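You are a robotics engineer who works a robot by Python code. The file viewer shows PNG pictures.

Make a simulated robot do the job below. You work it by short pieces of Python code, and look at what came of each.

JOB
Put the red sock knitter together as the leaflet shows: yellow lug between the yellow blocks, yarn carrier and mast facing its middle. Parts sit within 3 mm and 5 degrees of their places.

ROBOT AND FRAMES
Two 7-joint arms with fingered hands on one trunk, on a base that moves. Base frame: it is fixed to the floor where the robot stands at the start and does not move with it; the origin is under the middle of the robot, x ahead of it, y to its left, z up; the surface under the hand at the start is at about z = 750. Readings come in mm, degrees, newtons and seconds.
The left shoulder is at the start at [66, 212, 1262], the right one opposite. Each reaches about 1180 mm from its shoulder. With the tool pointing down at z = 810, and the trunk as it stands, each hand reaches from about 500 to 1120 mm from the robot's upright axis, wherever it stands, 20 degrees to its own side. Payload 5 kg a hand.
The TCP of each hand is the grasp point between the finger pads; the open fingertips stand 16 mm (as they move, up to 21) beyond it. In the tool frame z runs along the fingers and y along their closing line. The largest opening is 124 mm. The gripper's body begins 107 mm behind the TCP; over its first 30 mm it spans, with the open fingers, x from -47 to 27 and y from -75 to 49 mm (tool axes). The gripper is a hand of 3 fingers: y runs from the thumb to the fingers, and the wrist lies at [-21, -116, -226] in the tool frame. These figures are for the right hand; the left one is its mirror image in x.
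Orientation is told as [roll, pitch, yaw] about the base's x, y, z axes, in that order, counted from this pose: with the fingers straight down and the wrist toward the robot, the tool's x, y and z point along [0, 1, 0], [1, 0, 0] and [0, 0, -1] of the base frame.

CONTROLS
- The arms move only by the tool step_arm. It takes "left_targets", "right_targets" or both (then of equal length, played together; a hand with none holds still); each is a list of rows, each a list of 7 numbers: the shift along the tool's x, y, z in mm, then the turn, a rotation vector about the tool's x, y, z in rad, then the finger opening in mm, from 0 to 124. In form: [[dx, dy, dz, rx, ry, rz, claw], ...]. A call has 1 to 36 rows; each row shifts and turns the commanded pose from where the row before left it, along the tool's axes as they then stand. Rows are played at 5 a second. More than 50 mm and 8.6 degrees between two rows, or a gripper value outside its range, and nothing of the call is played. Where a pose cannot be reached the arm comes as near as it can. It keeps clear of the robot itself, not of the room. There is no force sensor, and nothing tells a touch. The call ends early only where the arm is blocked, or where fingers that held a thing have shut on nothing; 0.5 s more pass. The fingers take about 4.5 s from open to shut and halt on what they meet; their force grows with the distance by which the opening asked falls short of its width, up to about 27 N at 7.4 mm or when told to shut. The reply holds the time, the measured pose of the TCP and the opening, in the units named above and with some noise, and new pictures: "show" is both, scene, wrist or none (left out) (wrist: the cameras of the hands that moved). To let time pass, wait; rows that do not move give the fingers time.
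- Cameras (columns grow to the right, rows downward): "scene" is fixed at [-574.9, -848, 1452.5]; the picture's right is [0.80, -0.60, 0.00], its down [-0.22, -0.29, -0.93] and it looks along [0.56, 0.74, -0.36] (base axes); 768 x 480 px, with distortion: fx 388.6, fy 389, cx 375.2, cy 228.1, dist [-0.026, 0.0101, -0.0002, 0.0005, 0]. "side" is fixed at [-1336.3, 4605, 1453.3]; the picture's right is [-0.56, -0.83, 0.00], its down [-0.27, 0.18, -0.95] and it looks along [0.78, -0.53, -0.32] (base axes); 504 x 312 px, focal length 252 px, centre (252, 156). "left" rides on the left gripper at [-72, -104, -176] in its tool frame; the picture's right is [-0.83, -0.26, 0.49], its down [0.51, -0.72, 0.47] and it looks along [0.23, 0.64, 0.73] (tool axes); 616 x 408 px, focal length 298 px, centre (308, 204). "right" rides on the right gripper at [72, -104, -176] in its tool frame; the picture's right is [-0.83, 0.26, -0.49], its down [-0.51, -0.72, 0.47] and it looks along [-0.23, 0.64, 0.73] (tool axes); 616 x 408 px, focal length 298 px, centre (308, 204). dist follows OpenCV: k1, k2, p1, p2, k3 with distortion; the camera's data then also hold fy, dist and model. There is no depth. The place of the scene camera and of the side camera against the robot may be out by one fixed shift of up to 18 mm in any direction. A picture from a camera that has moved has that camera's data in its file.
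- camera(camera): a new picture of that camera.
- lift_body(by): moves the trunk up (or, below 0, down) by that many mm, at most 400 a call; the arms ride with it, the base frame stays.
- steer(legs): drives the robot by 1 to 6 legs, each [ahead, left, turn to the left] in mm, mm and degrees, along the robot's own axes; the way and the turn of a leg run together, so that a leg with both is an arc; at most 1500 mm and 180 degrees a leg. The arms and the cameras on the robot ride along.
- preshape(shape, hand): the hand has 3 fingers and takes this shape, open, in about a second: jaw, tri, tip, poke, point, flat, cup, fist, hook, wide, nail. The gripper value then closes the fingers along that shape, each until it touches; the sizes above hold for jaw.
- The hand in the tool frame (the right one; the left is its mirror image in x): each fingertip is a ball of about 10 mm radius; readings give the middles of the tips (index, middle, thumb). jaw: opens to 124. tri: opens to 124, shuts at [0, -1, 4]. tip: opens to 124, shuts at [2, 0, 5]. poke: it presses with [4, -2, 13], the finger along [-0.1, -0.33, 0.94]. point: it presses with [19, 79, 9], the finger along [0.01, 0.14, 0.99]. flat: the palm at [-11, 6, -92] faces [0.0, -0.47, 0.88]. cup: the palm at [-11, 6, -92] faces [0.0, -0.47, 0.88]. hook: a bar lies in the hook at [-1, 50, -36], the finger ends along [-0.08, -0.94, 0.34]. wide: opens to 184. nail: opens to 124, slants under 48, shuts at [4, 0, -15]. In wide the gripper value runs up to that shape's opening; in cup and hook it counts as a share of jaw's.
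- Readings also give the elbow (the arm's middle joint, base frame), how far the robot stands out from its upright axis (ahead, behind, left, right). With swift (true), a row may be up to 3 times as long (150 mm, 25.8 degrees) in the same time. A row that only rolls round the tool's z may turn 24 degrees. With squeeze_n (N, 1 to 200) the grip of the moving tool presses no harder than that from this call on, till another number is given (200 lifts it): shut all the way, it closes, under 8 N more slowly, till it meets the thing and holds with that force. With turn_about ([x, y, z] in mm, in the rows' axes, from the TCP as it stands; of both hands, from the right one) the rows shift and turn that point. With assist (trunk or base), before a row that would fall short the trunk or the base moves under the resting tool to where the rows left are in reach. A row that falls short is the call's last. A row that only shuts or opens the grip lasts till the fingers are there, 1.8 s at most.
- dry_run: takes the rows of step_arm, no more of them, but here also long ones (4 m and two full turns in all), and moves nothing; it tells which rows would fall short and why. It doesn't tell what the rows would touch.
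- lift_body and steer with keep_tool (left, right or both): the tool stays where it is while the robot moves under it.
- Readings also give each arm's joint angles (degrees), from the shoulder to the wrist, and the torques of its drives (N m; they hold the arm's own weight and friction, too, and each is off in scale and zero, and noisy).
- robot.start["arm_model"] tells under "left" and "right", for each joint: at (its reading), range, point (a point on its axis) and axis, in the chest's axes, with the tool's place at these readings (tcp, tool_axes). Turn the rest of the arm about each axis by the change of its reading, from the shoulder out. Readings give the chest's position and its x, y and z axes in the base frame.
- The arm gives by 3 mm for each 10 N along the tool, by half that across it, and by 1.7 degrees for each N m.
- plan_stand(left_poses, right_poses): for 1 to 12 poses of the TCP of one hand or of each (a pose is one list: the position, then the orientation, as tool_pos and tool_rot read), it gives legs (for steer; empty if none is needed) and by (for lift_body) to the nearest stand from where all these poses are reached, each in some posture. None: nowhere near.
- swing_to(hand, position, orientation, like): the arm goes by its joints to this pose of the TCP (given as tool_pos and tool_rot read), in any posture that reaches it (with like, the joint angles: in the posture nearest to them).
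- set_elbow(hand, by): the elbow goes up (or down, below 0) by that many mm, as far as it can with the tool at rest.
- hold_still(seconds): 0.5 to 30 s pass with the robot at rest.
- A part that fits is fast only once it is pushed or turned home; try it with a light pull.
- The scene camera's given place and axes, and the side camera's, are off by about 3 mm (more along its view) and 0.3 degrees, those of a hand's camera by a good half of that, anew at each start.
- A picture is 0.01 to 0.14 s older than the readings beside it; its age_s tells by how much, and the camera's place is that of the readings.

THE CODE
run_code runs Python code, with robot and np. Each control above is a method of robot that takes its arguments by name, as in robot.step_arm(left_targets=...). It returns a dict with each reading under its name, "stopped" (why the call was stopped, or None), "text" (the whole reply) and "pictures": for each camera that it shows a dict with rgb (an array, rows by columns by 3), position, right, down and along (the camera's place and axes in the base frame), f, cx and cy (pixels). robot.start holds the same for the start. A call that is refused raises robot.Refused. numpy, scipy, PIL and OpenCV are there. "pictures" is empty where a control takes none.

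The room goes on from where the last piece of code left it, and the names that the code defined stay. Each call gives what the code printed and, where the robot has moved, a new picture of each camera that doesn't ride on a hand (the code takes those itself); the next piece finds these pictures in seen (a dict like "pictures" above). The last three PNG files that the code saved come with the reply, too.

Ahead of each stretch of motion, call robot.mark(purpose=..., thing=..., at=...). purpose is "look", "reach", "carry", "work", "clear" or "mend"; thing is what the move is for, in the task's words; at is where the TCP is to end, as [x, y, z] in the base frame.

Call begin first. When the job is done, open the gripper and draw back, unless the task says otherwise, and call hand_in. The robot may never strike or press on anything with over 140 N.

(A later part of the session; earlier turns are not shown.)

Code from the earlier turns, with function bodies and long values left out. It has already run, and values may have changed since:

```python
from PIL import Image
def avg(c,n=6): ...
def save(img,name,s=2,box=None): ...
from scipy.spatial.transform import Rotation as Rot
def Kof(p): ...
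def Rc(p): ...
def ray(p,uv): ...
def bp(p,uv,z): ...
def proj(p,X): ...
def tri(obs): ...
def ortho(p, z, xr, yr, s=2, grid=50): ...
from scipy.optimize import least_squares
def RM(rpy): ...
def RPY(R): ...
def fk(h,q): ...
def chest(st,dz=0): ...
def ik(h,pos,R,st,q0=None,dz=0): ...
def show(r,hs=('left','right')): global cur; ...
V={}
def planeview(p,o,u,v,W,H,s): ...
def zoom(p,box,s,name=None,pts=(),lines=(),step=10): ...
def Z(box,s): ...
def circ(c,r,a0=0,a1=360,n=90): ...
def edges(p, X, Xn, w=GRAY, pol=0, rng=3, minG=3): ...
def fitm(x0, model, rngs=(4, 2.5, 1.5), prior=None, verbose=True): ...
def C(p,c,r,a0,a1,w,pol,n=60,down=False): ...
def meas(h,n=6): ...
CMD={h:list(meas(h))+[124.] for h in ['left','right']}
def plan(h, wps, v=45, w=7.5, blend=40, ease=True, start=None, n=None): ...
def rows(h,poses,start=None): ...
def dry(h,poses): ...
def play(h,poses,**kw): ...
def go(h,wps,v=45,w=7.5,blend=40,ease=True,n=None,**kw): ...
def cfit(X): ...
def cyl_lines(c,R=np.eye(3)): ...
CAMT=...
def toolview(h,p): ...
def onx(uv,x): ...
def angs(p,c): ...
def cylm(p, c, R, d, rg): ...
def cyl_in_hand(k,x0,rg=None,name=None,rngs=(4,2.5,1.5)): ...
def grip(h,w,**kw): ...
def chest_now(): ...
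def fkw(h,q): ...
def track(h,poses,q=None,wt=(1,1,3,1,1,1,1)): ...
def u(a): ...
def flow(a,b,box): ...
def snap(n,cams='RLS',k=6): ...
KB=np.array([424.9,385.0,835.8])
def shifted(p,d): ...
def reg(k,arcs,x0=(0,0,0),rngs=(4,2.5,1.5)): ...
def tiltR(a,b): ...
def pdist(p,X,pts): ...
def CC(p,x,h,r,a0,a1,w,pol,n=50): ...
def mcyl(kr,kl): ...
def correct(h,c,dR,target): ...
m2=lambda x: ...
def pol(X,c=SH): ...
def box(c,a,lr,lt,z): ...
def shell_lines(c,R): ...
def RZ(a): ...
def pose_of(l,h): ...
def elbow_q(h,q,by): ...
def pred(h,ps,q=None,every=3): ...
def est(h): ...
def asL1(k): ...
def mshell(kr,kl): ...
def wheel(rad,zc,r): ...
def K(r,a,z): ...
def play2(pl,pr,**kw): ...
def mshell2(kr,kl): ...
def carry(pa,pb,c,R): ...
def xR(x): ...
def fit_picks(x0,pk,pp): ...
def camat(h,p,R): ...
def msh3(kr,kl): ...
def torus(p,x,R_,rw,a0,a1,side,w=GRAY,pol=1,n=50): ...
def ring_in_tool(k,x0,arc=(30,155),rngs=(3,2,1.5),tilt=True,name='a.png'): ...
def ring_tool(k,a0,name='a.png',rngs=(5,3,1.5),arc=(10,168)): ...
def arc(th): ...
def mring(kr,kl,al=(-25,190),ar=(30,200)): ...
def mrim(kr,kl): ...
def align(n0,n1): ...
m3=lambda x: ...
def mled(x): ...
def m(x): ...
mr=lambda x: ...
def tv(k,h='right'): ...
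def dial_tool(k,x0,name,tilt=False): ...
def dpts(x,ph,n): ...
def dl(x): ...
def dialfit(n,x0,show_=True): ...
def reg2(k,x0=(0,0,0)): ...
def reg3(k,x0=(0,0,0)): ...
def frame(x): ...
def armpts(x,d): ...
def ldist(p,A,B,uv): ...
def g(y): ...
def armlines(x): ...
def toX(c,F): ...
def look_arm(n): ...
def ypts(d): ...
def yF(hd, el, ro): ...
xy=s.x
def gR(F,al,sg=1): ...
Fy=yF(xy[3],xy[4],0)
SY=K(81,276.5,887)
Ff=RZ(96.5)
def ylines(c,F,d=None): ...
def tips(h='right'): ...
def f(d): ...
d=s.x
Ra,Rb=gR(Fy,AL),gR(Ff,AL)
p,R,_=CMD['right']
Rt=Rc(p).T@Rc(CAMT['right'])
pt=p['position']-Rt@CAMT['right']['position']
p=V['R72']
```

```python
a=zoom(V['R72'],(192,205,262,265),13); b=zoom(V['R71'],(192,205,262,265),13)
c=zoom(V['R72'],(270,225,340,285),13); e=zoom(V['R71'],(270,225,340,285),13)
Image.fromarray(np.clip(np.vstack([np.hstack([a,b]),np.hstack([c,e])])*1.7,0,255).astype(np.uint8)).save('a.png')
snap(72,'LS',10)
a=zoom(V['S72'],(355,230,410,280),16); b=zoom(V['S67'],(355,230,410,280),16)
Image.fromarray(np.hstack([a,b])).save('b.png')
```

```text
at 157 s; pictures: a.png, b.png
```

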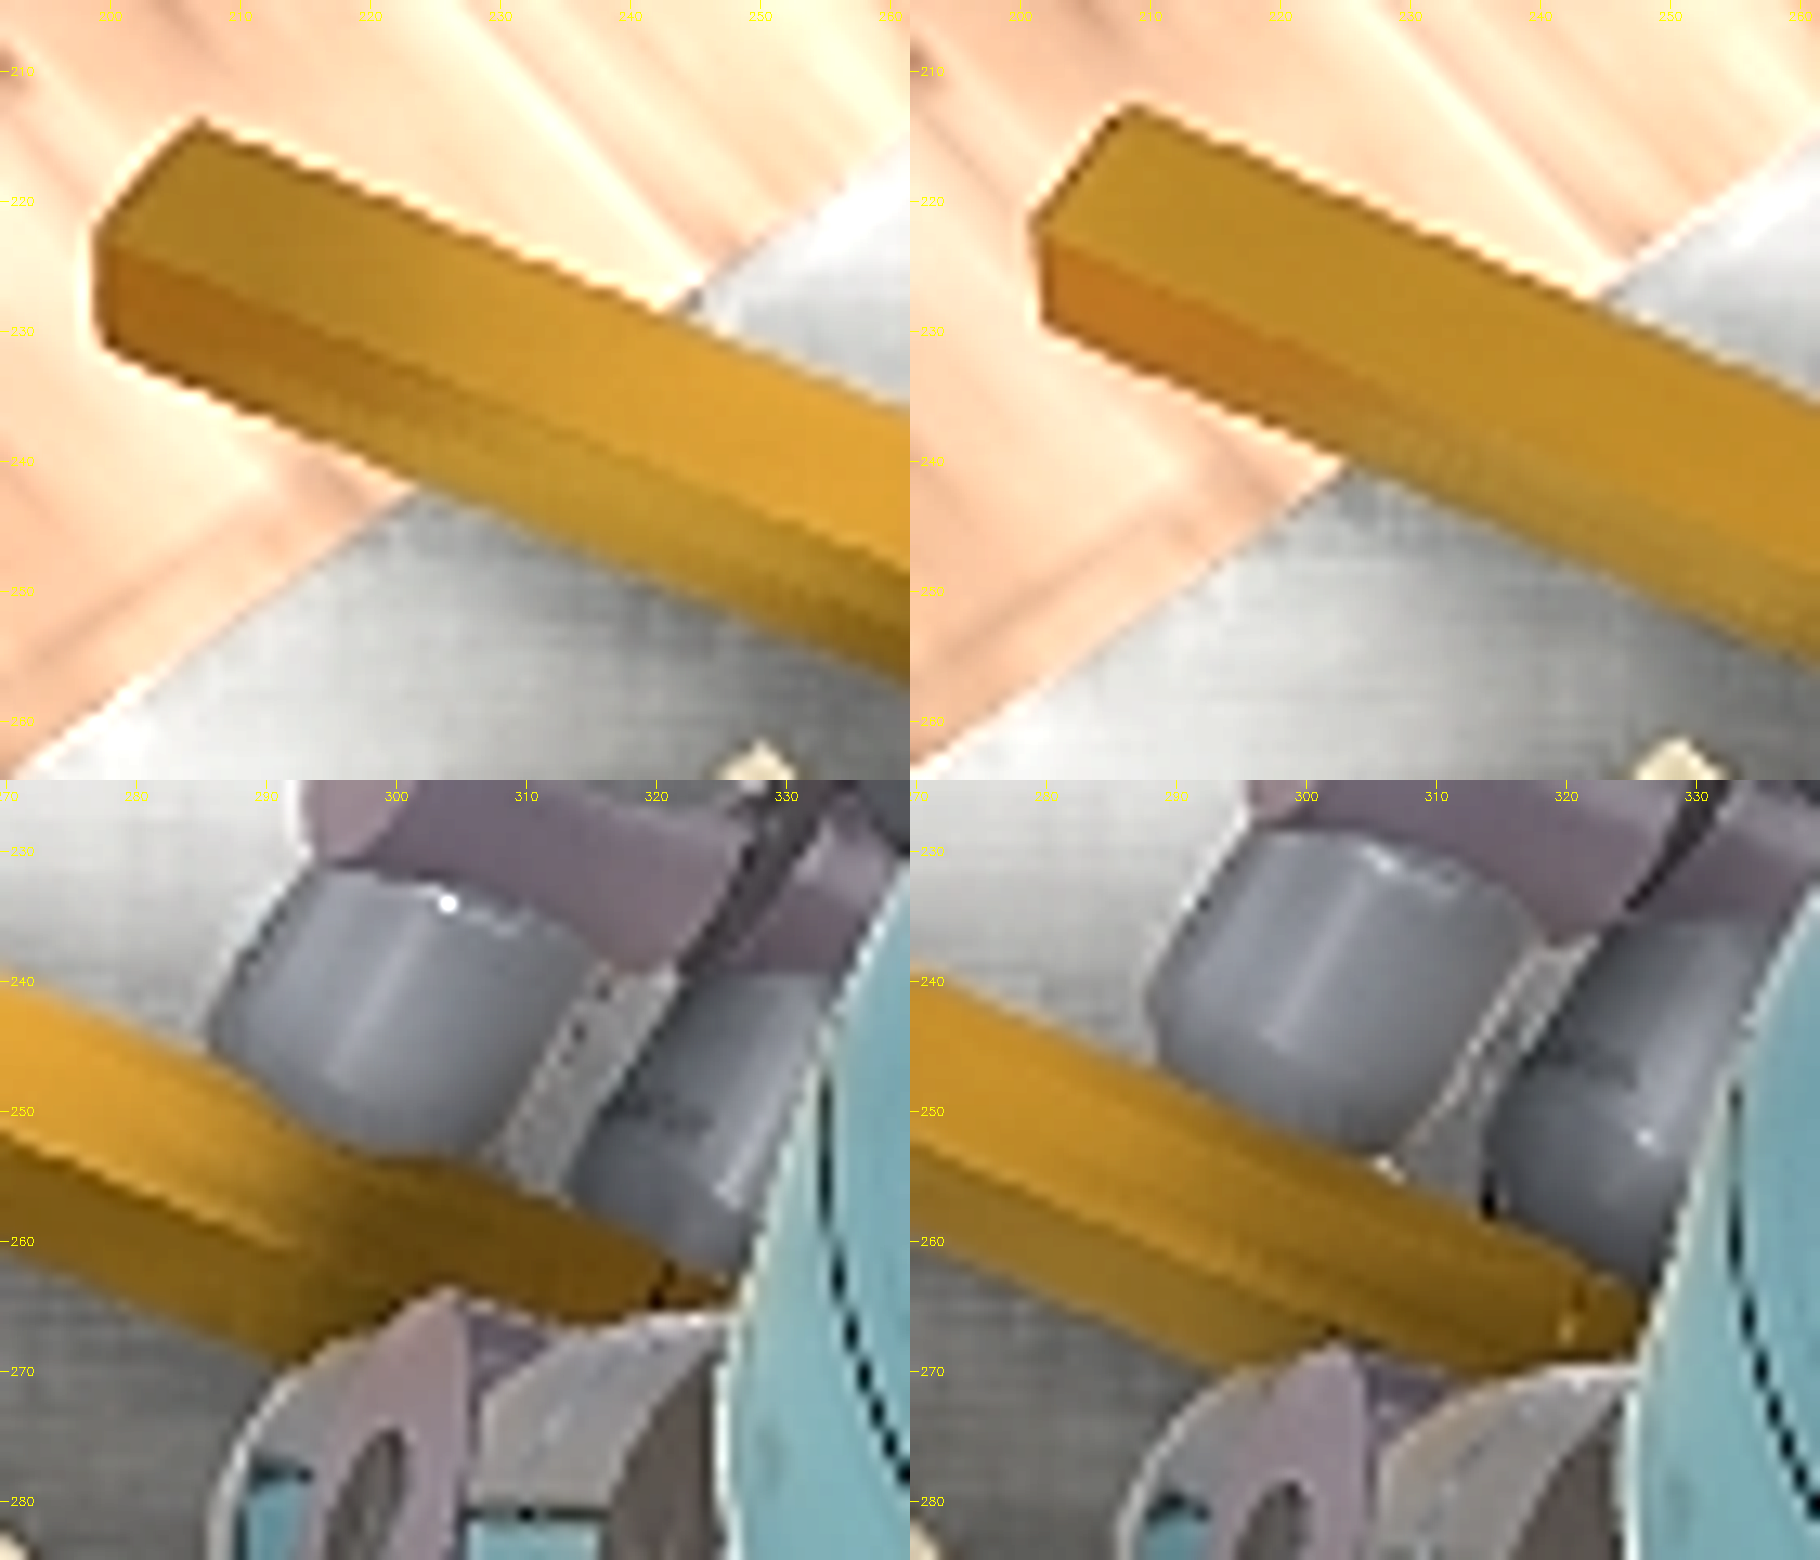

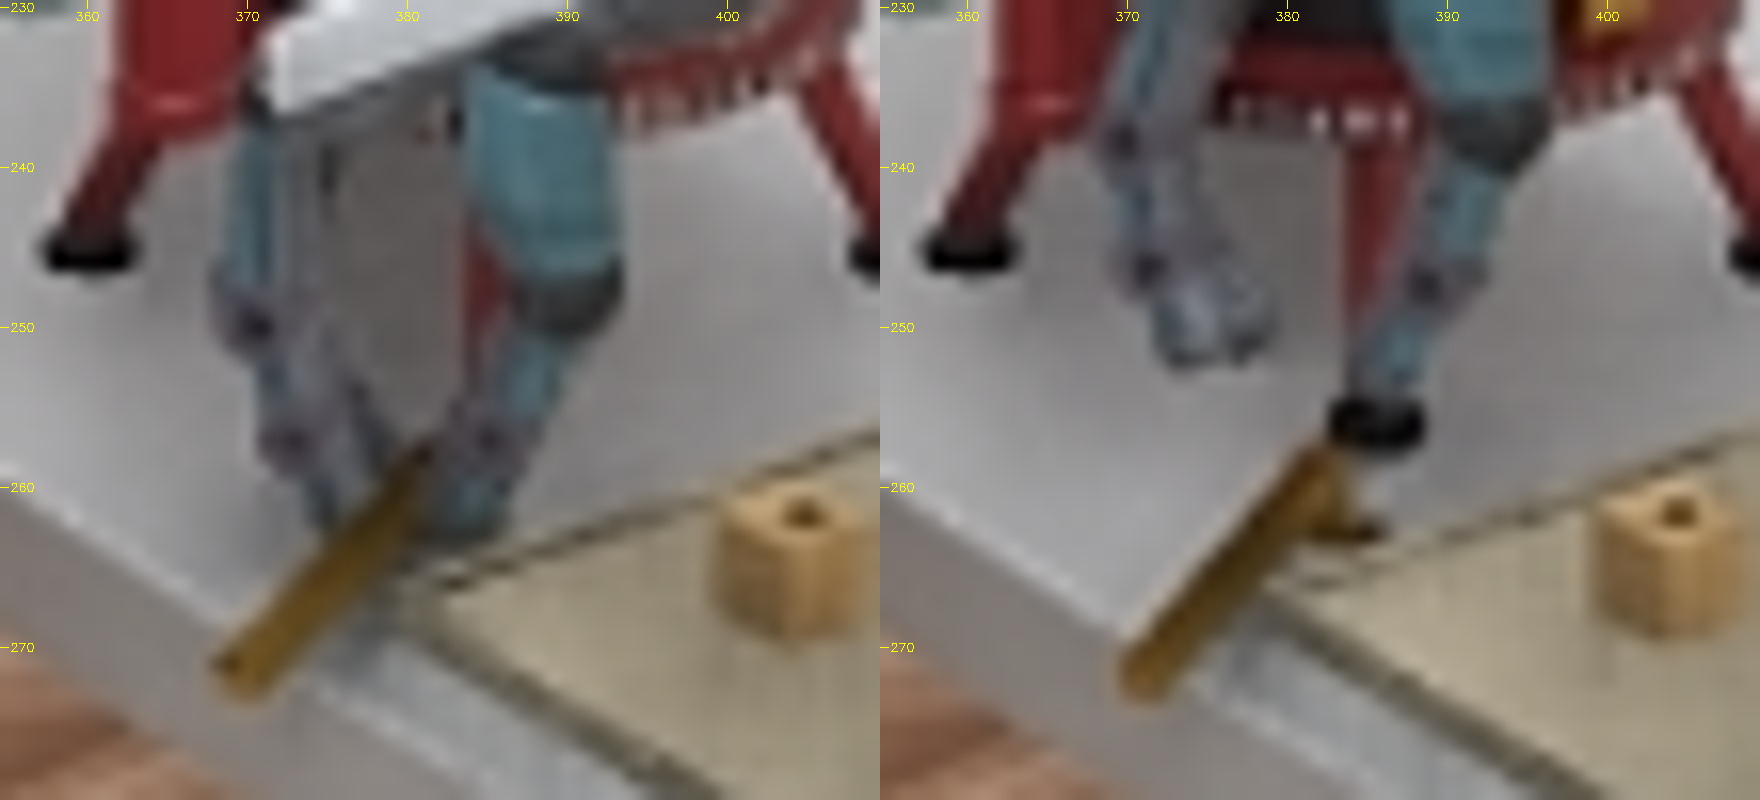

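```python
robot.mark(purpose='carry',thing='yarn carrier',at=[434,299,938])
p,R,_=CMD['right']
r=go('right',[(p+[2,0,22],None,None)],v=8)
snap(73,'RS'); p=V['R73']
a=zoom(V['R73'],(185,200,345,310),6); b=zoom(V['R72'],(185,200,345,310),6)
Image.fromarray(np.clip(np.vstack([a,b])*1.4,0,255).astype(np.uint8)).save('a.png')
zoom(V['S73'],(355,220,410,280),16,'b.png')
```

```text
t 157.8 stopped None base [-204.5, 81.1, 0.0] chest [-157.0, 79.5, 1270.8]
right [294.9, 254.9, 794.6] [5.4, 0.0, 113.3] w 7.6 q [87.1, 20.1, -87.0, 100.1, 89.9, -60.7, -39.3] el [269.9, -261.1, 1050.9] 
   tau [33.82, 1.1, 17.99, 6.89, 1.9, 1.27, 0.61] tips [[12.4, 12.3, 4.6], [-11.5, 13.3, 4.1], [-0.1, -13.1, 3.0]]
   err [-0.69  1.69  2.55] [ 0.01 -0.03 -0.15]
at 158 s; pictures: scene, side, a.png, b.png
```

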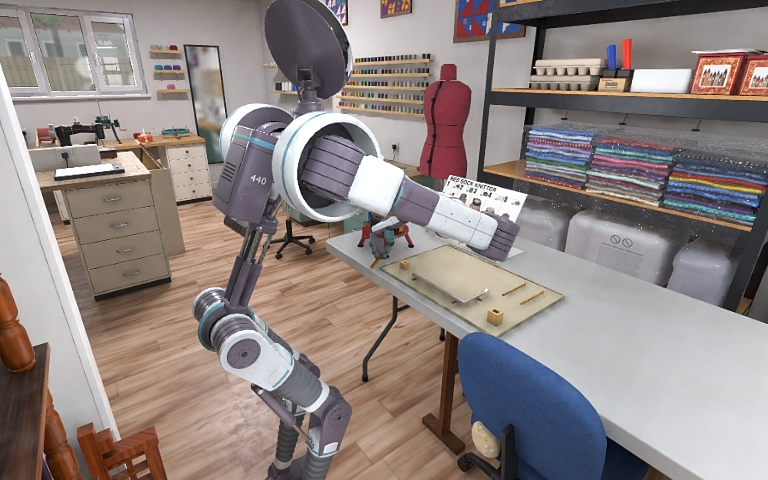

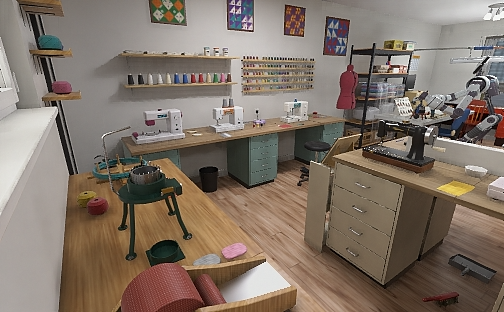

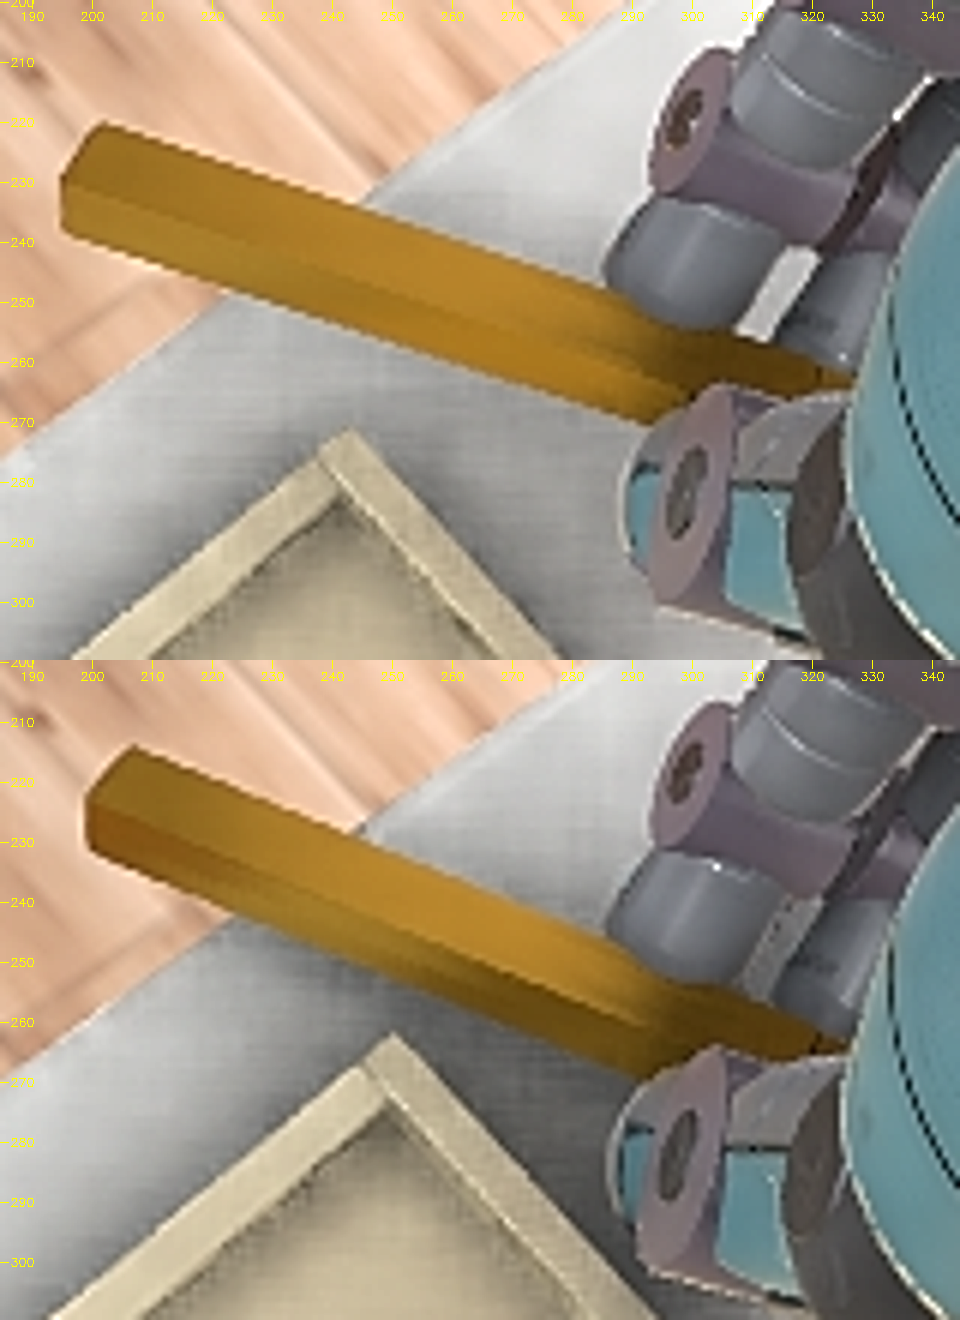

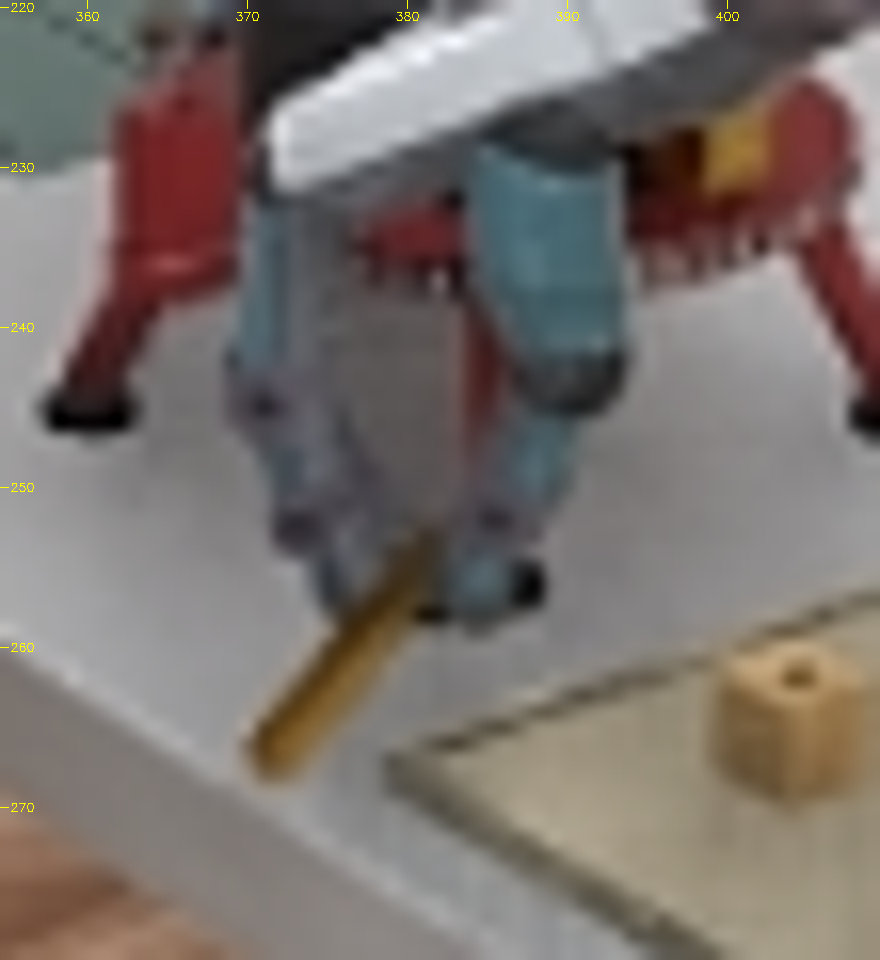

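```python
snap(74,'R',10); print(flow('R73','R74',(190,214,250,254)))
zoom(V['R74'],(190,212,330,280),11,'a.png')
z6=Z((185,200),6); pT=toolview('right',V['R73'])
Ft0=Ra.T@Fy
def ymod(y):
    F=Rot.from_rotvec(np.radians(y[3:6])).as_matrix()@Ft0; c=y[:3]-F@[0,0,80]; return c,F
def f(y):
    c,F=ymod(y); P={k:c+F@np.array(v) for k,v in ypts(xy[6:]).items()}
    return np.r_[proj(pT,P['fl'])-z6(102,120),proj(pT,P['fr'])-z6(59,177),proj(pT,P['frb'])-z6(63,232),ldist(pT,P['fl'],P['hl'],z6(600,288)),ldist(pT,P['fl'],P['hl'],z6(850,374)),ldist(pT,P['frb'],P['hrb'],z6(648,428)),ldist(pT,P['fr'],P['hr'],z6(560,350)),(y[2]-5.5)*0.5,(y[0]-0.5)*0.2]
s=least_squares(f,[0,3,5,0,0,0]); print(s.x,s.fun.round(1)); cT,FT=ymod(s.x)
Rb2=Ff@FT.T; print(RPY(Rb2)); Pb=SY+[0,0,20]-Rb2@cT; print(Pb)
psR=plan('right',[((325,205,850),None,None),((385,200,975),Rot.from_matrix([Ra,Rb2]).mean().as_matrix(),None),(Pb+[4,-35,6],Rb2,None),(Pb,None,None)],v=25,w=5.5,blend=35)
pred('right',psR,every=4); dry('right',psR)
for a in psR[-8:]: print((a[0]+a[1]@cT).round())
psL=plan('left',[((255,385,975),(0,0,-15),40)],n=len(psR))
pred('left',psL,every=7); dry('left',psL)
cl=camat('left',psL[-1][0],psL[-1][1]); print(cl['position'],proj(cl,np.array([SY,SY+[0,0,110],K(0,0,977),K(118,186.7,872)])))
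```

```text
((-0.004572519107817641, 0.022867484272957483), 0.9986006074773308)
[ 2.97  2.64  5.32  6.55 -2.76  0.61] [-0.2  0.1  0.3  0.3 -0.1 -0.3 -0.3 -0.1 -0.   0.3 -0.1  0.5]
[ -72.31   -1.26 -167.04]
[437.67 301.07 991.39]
3 tcp [322. 211. 845.] q [ 90.  25. -84. 103.  95. -64. -43.] el [ 270. -301. 1077.] wr [ 407.  120. 1067.] margin 41 err 0.0
7 tcp [348. 203. 899.] q [ 89.  28. -76. 103. 104. -65. -65.] el [ 256. -329. 1074.] wr [ 431.   78. 1104.] margin 41 err 0.0
11 tcp [373. 201. 950.] q [ 86.  29. -68. 101. 114. -69. -90.] el [ 246. -336. 1061.] wr [ 464.   44. 1129.] margin 43 err 0.0
15 tcp [397. 214. 980.] q [  83.   26.  -61.   94.  121.  -77. -114.] el [ 246. -311. 1038.] wr [ 506.   37. 1126.] margin 38 err 0.0
19 tcp [421. 242. 989.] q [  81.   19.  -57.   83.  126.  -88. -138.] el [ 256. -258. 1021.] wr [ 556.   58. 1102.] margin 27 err 0.0
23 tcp [439. 279. 995.] q [  82.   11.  -56.   70.  128.  -98. -158.] el [ 272. -191. 1022.] wr [ 600.  102. 1082.] margin 14 err 0.0
25 tcp [438. 301. 991.] q [  83.    8.  -56.   68.  127.  -98. -159.] el [ 275. -173. 1023.] wr [ 599.  124. 1078.] margin 13 err 0.0
dry 26 every row is in reach
right fingertips at the last pose, as now bent (base frame): [[425.0, 301.0, 980.0], [423.0, 307.0, 1004.0], [449.0, 308.0, 992.0]]
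[397. 215. 907.]
[406. 227. 907.]
[415. 238. 908.]
[424. 250. 910.]
[432. 264. 911.]
[436. 282. 910.]
[435. 297. 908.]
[434. 305. 907.]
6 tcp [341. 554. 994.] q [ 20.  42.  35. 113.  84. -86.  13.] el [-141.  629.  921.] wr [ 225.  711. 1156.] margin 29 err 0.0
13 tcp [308. 488. 986.] q [ 16.  44.  32. 128.  74. -86.  15.] el [-164.  635.  928.] wr [ 199.  609. 1182.] margin 16 err 0.0
20 tcp [274. 422. 979.] q [ 15.  47.  23. 141.  61. -88.  19.] el [-164.  650.  945.] wr [ 168.  500. 1197.] margin 3 err 0.0
25 tcp [255. 385. 975.] q [ 20.  54.  12. 142.  58. -88.  22.] el [-131.  683.  986.] wr [ 185.  457. 1200.] margin 2 err 25.7
dry 26 left hand would fall short: row 24, 25 (row 24: joint 4 at its end (1 is at the shoulder); short by 13.0 mm and 2.0 degrees; the last pose is in reach with the trunk moved by 50.0 mm; with assist the robot looks for a place from which the rows are in reach)
left fingertips at the last pose, as now bent (base frame): [[288.0, 368.0, 970.0], [293.0, 392.0, 970.0], [219.0, 395.0, 972.0]]
[ 135.91  342.37 1151.  ] [[321.74 151.46]
 [273.8   88.45]
 [234.   156.16]
 [340.88 254.17]]
at 158 s; pictures: scene, side, a.png
```

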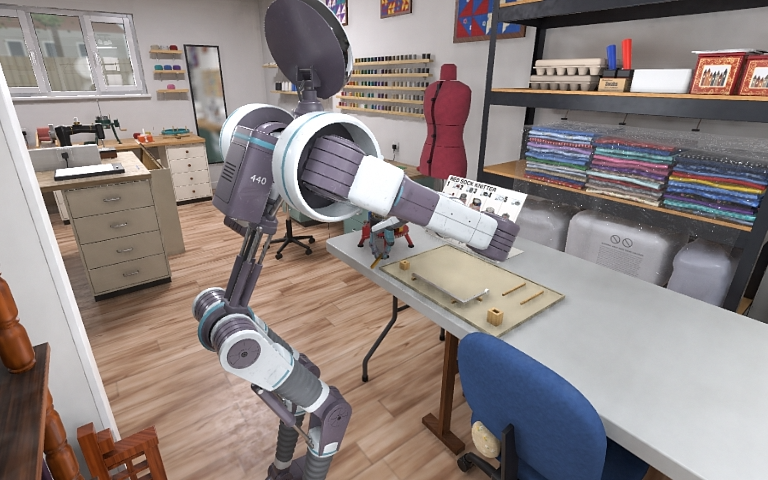

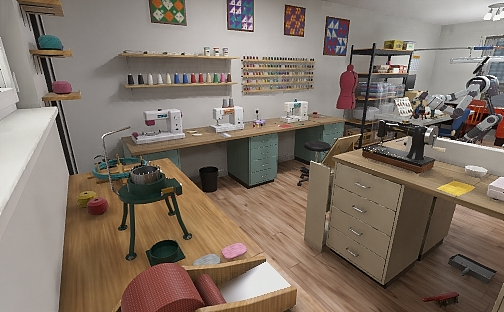

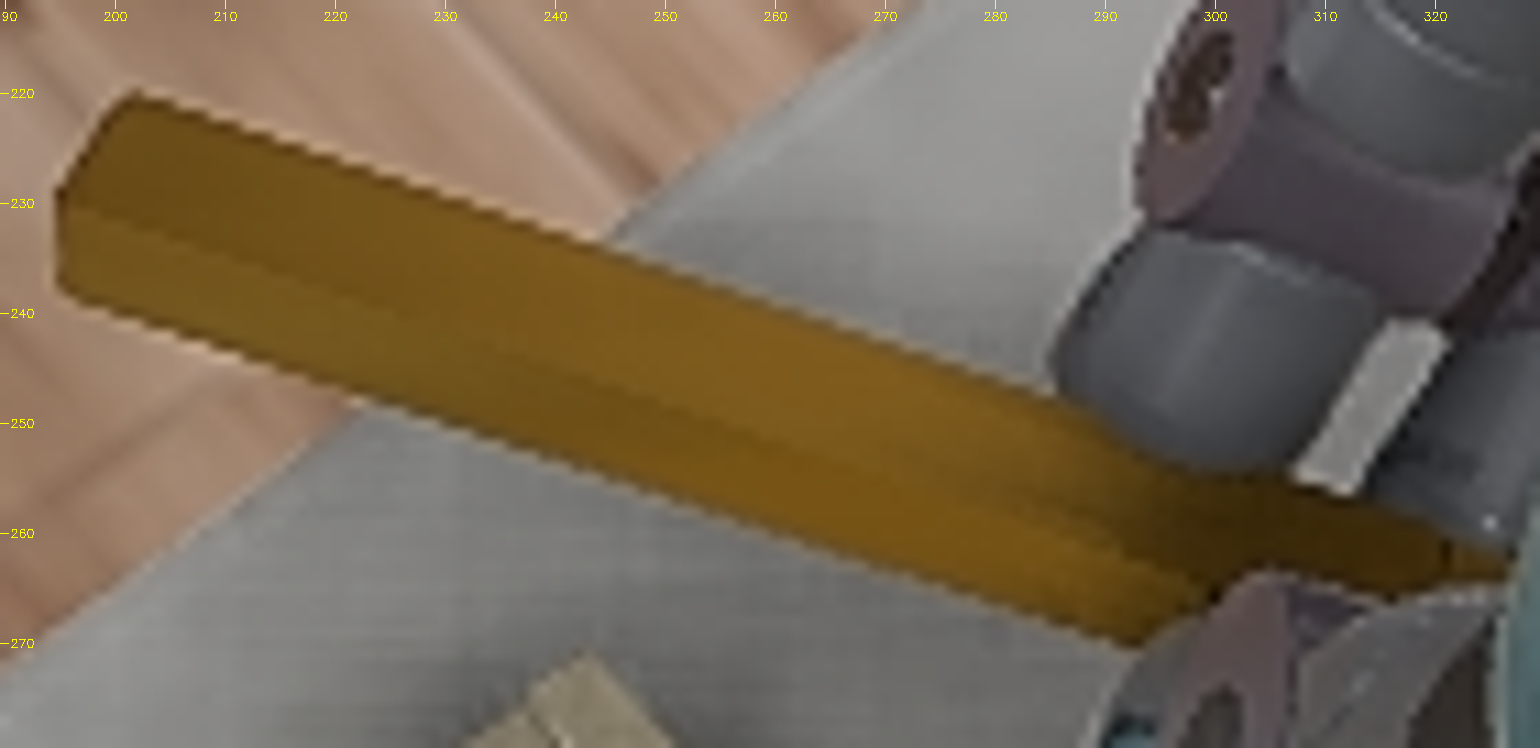

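```python
def handpts(h,p,R,w=20):
    sx=1 if h=='right' else -1
    A=[(x,y,z) for x in (-24,0,24) for y in (-w/2-22,w/2+22) for z in (14,-10)]+[(x,y,z) for x in (-37,0,31) for y in (-70,0,55) for z in (-50,-80)]+[(x,y,z) for x in (-47,27) for y in (-80,0,49) for z in (-107,-137)]
    A+=[(72+a,-104+b,-176+c) for a in (-25,25) for b in (-25,25) for c in (-25,25)]+[(-21+a,-116+b,-226+c) for a in (-55,55) for b in (-50,50) for c in (-50,50)]
    return np.array(A)*[sx,1,1]@R.T+p
def kclear(X):
    r=np.hypot(X[:,0]-KB[0],X[:,1]-KB[1]); z=X[:,2]
    def cyl(r,R,top): return np.hypot(np.maximum(r-R,0),np.maximum(z-top,0))
    def at(c,R,top): return cyl(np.hypot(X[:,0]-c[0],X[:,1]-c[1]),R,top)
    return np.min([cyl(r,102,842),cyl(r,72,900),cyl(r,60,948),cyl(r,14,978),at(K(84,96.5,0),20,975),at(K(45,96.5,0),20,975),at(K(118,186.7,0),17,873),at(K(125,96.5,0),45,845),at(K(81,276.5,0),17,888)],axis=0).min()
psL=plan('left',[((255,490,915),(-20,0,0),40),((225,370,875),(0,0,0),40),((245,265,840),(12,0,0),40)],n=len(psR))
pred('left',psL,every=4); dry('left',psL)
print([round(kclear(handpts('left',a[0],a[1],40))) for a in psL])
print([round(kclear(np.r_[handpts('right',a[0],a[1],10),[a[0]+a[1]@cT]])) for a in psR])
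from scipy.spatial.distance import cdist
print([round(cdist(handpts('left',a[0],a[1],40),handpts('right',b[0],b[1],10)).min()) for a,b in zip(psL,psR)])
cl=camat('left',psL[-1][0],psL[-1][1]); print(cl['position'],proj(cl,np.array([SY,SY+[0,0,110],K(0,0,977),K(118,186.7,872),[320,110,775],[320,-140,775]])))
```

```text
3 tcp [337. 576. 976.] q [ 18.  41.  37. 111.  84. -85.  13.] el [-152.  619.  912.] wr [ 215.  736. 1130.] margin 30 err 0.0
7 tcp [293. 530. 943.] q [ 10.  38.  37. 123.  74. -84.  13.] el [-203.  602.  903.] wr [ 174.  658. 1128.] margin 21 err 0.0
11 tcp [254. 480. 913.] q [  4.  35.  34. 135.  61. -84.  15.] el [-245.  585.  898.] wr [ 138.  571. 1120.] margin 9 err 0.0
15 tcp [236. 415. 890.] q [  5.  36.  21. 142.  45. -85.  21.] el [-239.  584.  896.] wr [ 137.  480. 1105.] margin 2 err 14.9
19 tcp [230. 348. 868.] q [ 15.  45.  -4. 142.  28. -88.  35.] el [-165.  626.  919.] wr [ 168.  381. 1079.] margin 2 err 45.0
23 tcp [242. 282. 846.] q [  39.   48.  -42.  142.   11. -100.   53.] el [-35. 634. 943.] wr [ 166.  256. 1058.] margin 2 err 34.2
25 tcp [245. 265. 840.] q [  48.   49.  -54.  142.   10. -103.   60.] el [  8. 636. 962.] wr [ 159.  229. 1054.] margin 2 err 26.4
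dry 26 left hand would fall short: row 16, 17, 18, 19, 20, 21, 22, 23, 24, 25 (row 16: joint 4 at its end (1 is at the shoulder); short by 6.0 mm and 1.0 degrees; the last pose is in reach with the trunk moved by 50.0 mm; with assist the robot looks for a place from which the rows are in reach)
left fingertips at the last pose, as now bent (base frame): [[281.0, 258.0, 834.0], [280.0, 281.0, 839.0], [208.0, 265.0, 838.0]]
[99, 90, 78, 69, 64, 62, 63, 67, 73, 75, 75, 73, 58, 42, 28, 19, 16, 21, 21, 19, 19, 26, 37, 51, 60, 65]
[28, 32, 45, 62, 67, 67, 71, 78, 86, 88, 94, 97, 99, 100, 98, 95, 92, 87, 82, 68, 55, 44, 33, 23, 19, 11]
[272, 270, 271, 272, 270, 262, 252, 246, 244, 243, 235, 230, 220, 206, 190, 174, 159, 148, 138, 128, 122, 119, 119, 109, 105, 106]
[141.   157.98 997.18] [[ 205.73  124.08]
 [  86.92   51.9 ]
 [  72.48  137.56]
 [ 183.41  260.2 ]
 [ 469.15  108.85]
 [ 921.8  -244.65]]
at 158 s; pictures: scene, side
```

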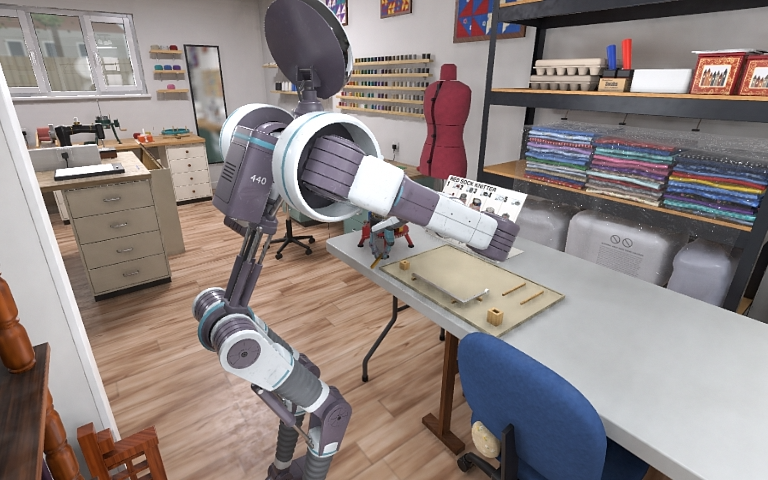

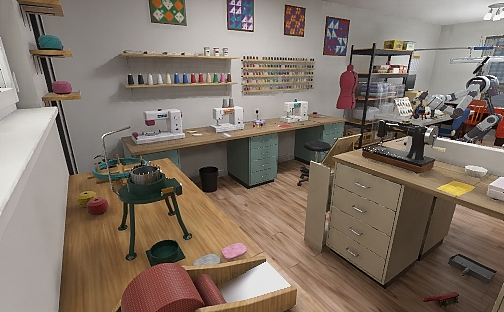

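```python
psL=plan('left',[((255,390,912),(0,18,-5),40)],n=len(psR))
qL=pred('left',psL,every=4); dry('left',psL)
print([round(kclear(handpts('left',a[0],a[1],40))) for a in psL])
print([round(cdist(handpts('left',a[0],a[1],40),handpts('right',b[0],b[1],10)).min()) for a,b in zip(psL,psR)])
cl=camat('left',psL[-1][0],psL[-1][1]); print(cl['position'],proj(cl,np.array([SY,SY+[0,0,110],K(0,0,977),K(118,186.7,872),[320,110,775],[320,-140,775]])))
print(robot.dry_run(left_targets=rows('left',psL),right_targets=rows('right',psR))['text'])
```

```text
3 tcp [356. 582. 989.] q [ 22.  43.  35. 106.  86. -87.  15.] el [-128.  633.  926.] wr [ 241.  751. 1141.] margin 28 err 0.0
7 tcp [336. 546. 974.] q [ 19.  44.  32. 114.  81. -87.  17.] el [-143.  640.  933.] wr [ 237.  695. 1154.] margin 28 err 0.0
11 tcp [317. 509. 960.] q [ 17.  46.  28. 121.  75. -89.  20.] el [-151.  649.  943.] wr [ 233.  635. 1164.] margin 23 err 0.0
15 tcp [298. 472. 945.] q [ 17.  49.  22. 128.  68. -90.  24.] el [-150.  661.  957.] wr [ 228.  570. 1169.] margin 16 err 0.0
19 tcp [279. 436. 930.] q [ 19.  52.  13. 134.  61. -94.  29.] el [-134.  673.  972.] wr [ 224.  503. 1169.] margin 10 err 0.0
23 tcp [260. 399. 916.] q [  25.   53.    1.  138.   54. -100.   35.] el [-102.  676.  978.] wr [ 218.  433. 1164.] margin 6 err 0.0
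25 tcp [255. 390. 912.] q [  27.   53.   -3.  139.   52. -102.   36.] el [-91. 674. 977.] wr [ 217.  415. 1162.] margin 5 err 0.0
dry 26 every row is in reach
left fingertips at the last pose, as now bent (base frame): [[287.0, 379.0, 897.0], [288.0, 403.0, 897.0], [219.0, 393.0, 921.0]]
[100, 93, 82, 72, 63, 54, 47, 42, 38, 36, 37, 39, 40, 37, 36, 36, 38, 41, 37, 34, 32, 28, 23, 18, 14, 13]
[273, 273, 276, 280, 281, 277, 270, 263, 257, 255, 250, 241, 234, 227, 218, 208, 193, 179, 167, 155, 143, 133, 122, 102, 86, 79]
[ 204.37  322.15 1111.52] [[ 300.28   60.53]
 [ 230.11  -52.01]
 [ 171.     60.97]
 [ 313.59  205.76]
 [ 545.66   70.59]
 [ 821.29 -122.49]]
every row is in reach
left fingertips at the last pose, as now bent (base frame): [[287.0, 379.0, 897.0], [288.0, 403.0, 897.0], [219.0, 393.0, 921.0]]
right fingertips at the last pose, as now bent (base frame): [[425.0, 301.0, 980.0], [423.0, 307.0, 1004.0], [449.0, 308.0, 992.0]]
at 158 s; pictures: scene, side
```

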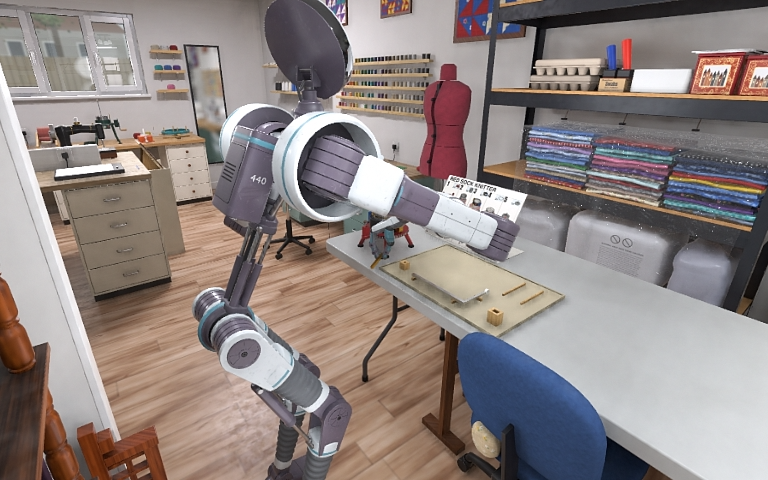

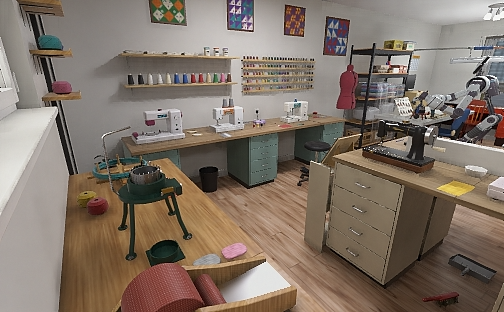

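```python
psL=plan('left',[((285,392,922),(0,10,0),40)],n=len(psR))
qL=pred('left',psL,every=9)
cl_=[round(kclear(handpts('left',a[0],a[1],40))) for a in psL]; print(cl_)
dd=[round(cdist(handpts('left',a[0],a[1],40),handpts('right',b[0],b[1],10)).min()) for a,b in zip(psL,psR)]; print(dd)
t=robot.dry_run(left_targets=rows('left',psL),right_targets=rows('right',psR))['text']; print(t)
if min(cl_)>=15 and min(dd)>45 and t.startswith('every'):
    r=play2(psL,psR)
    snap(75,'RLS')
    save(V['R75']['rgb'],'a.png',2); save(V['L75']['rgb'],'b.png',2)
```

```text
8 tcp [342. 537. 974.] q [ 19.  44.  32. 116.  78. -86.  19.] el [-145.  636.  929.] wr [ 233.  677. 1156.] margin 28 err 0.0
17 tcp [310. 456. 945.] q [ 18.  48.  19. 132.  60. -89.  29.] el [-145.  656.  951.] wr [ 220.  533. 1170.] margin 12 err 0.0
25 tcp [285. 392. 922.] q [ 27.  51.  -1. 140.  45. -99.  38.] el [-95. 662. 962.] wr [ 210.  413. 1164.] margin 4 err 0.0
[100, 93, 83, 73, 63, 54, 46, 38, 32, 28, 25, 25, 26, 28, 32, 30, 27, 26, 25, 24, 24, 23, 23, 24, 22, 22]
[273, 273, 275, 279, 280, 276, 270, 264, 261, 258, 253, 244, 236, 228, 218, 207, 197, 182, 168, 155, 143, 130, 117, 97, 81, 73]
every row is in reach
left fingertips at the last pose, as now bent (base frame): [[320.0, 383.0, 911.0], [319.0, 407.0, 912.0], [248.0, 391.0, 926.0]]
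right fingertips at the last pose, as now bent (base frame): [[425.0, 301.0, 980.0], [423.0, 307.0, 1004.0], [449.0, 308.0, 992.0]]
t 163.3 stopped None base [-204.5, 81.1, 0.0] chest [-156.9, 79.7, 1270.9]
left [284.8, 393.2, 922.3] [0.0, 9.9, 0.2] w 41.7 q [26.5, 52.2, -1.8, 140.2, 44.7, -97.7, 38.7] el [-97.2, 666.8, 970.7] 
   tau [15.44, 23.11, 10.94, 6.99, -0.35, 0.8, 0.11] tips [[-7.3, 28.9, 4.7], [14.4, 29.7, 3.9], [0.0, -30.8, 3.8]]
right [435.5, 303.9, 994.1] [-72.2, -1.4, -167.3] w 7.6 q [82.7, 8.6, -56.7, 68.6, 127.5, -96.8, -159.1] el [274.5, -173.4, 1026.1] 
   tau [39.8, -0.96, 13.05, 10.4, 2.66, 1.0, 0.66] tips [[12.4, 12.3, 4.6], [-11.5, 13.3, 4.1], [-0.1, -13.1, 3.0]]
   err left [-0.2  1.2  0.3] [ 0.  -0.1  0.2]
   err right [-2.17  2.83  2.71] [-0.14  0.11 -0.26]
at 163 s; pictures: scene, side, a.png, b.png
```

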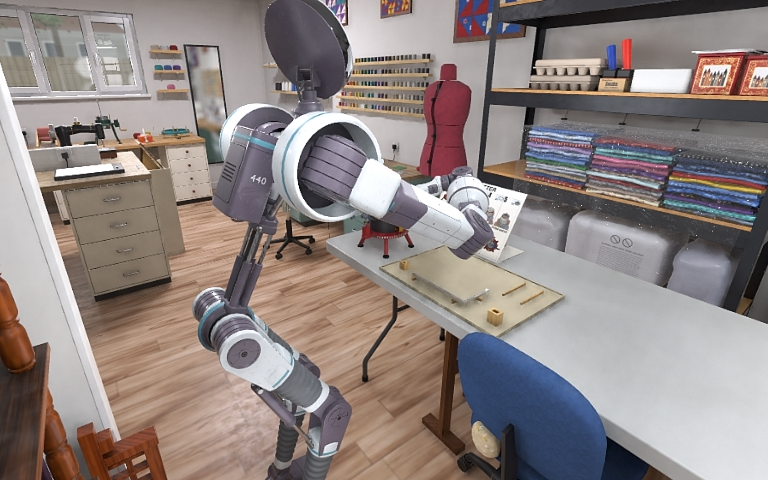

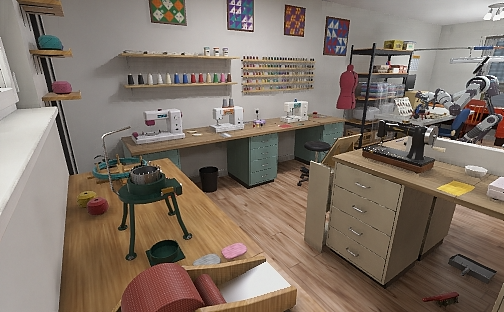

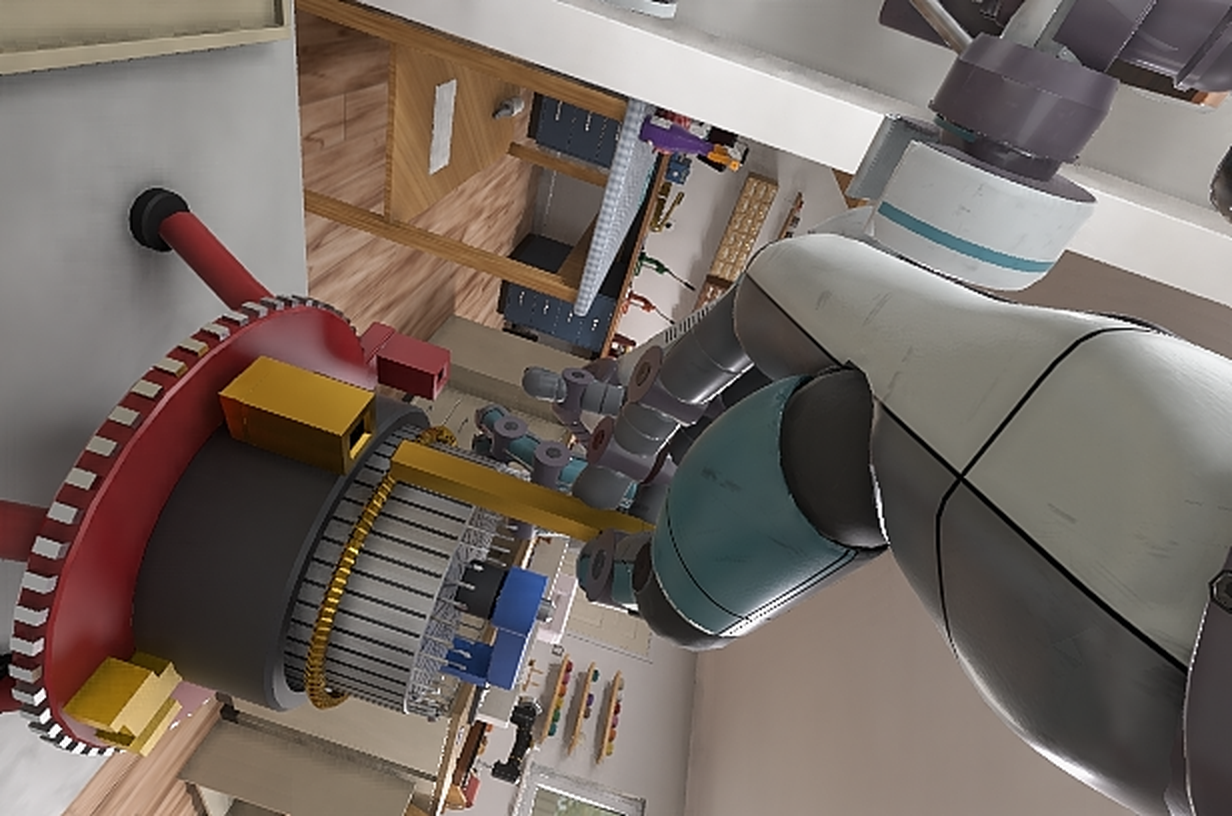

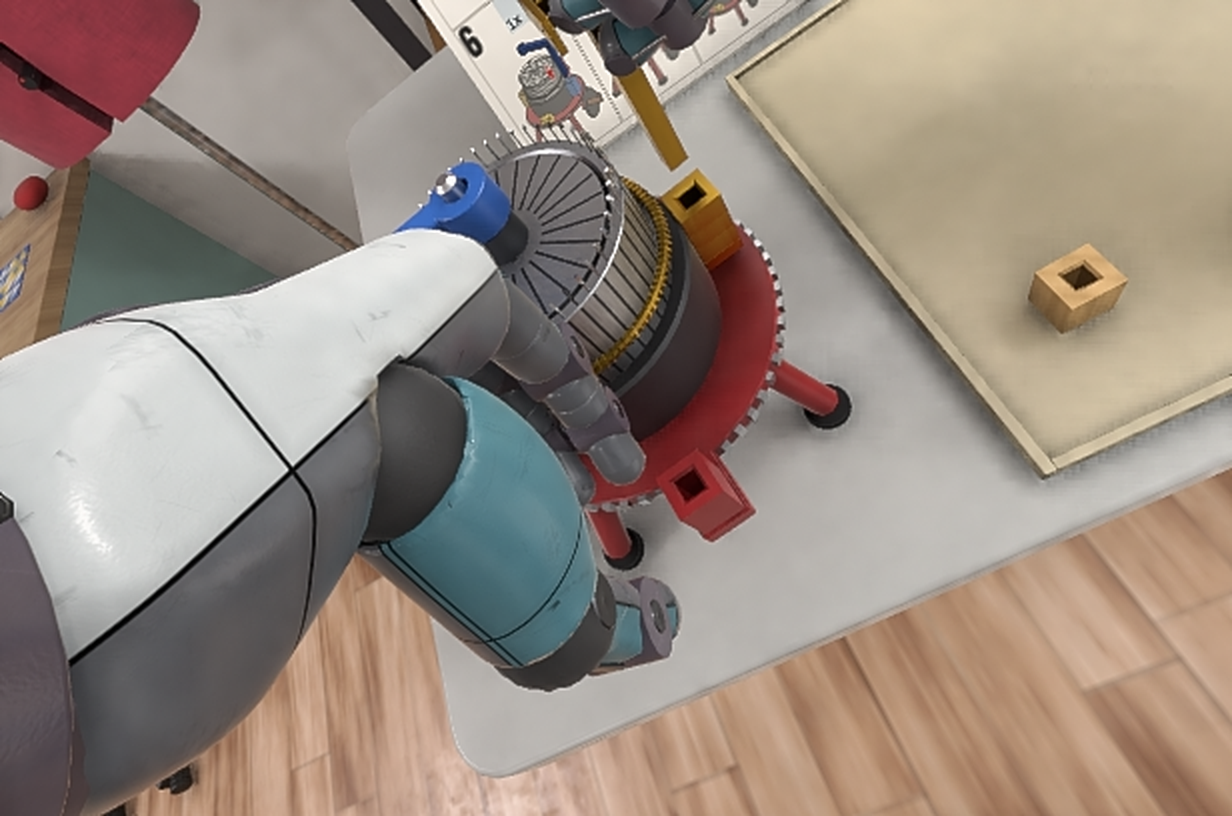

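```python
def gz(im,g=0.7): return (255*(im/255.)**g).astype(np.uint8)
Image.fromarray(gz(zoom(V['R75'],(100,170,330,285),7))).save('a.png')
Image.fromarray(gz(zoom(V['L75'],(255,0,385,140),9))).save('b.png')
Image.fromarray(gz(zoom(V['R75'],(200,265,290,365),10))).save('c.png')
```

```text
at 163 s; pictures: a.png, b.png, c.png
```

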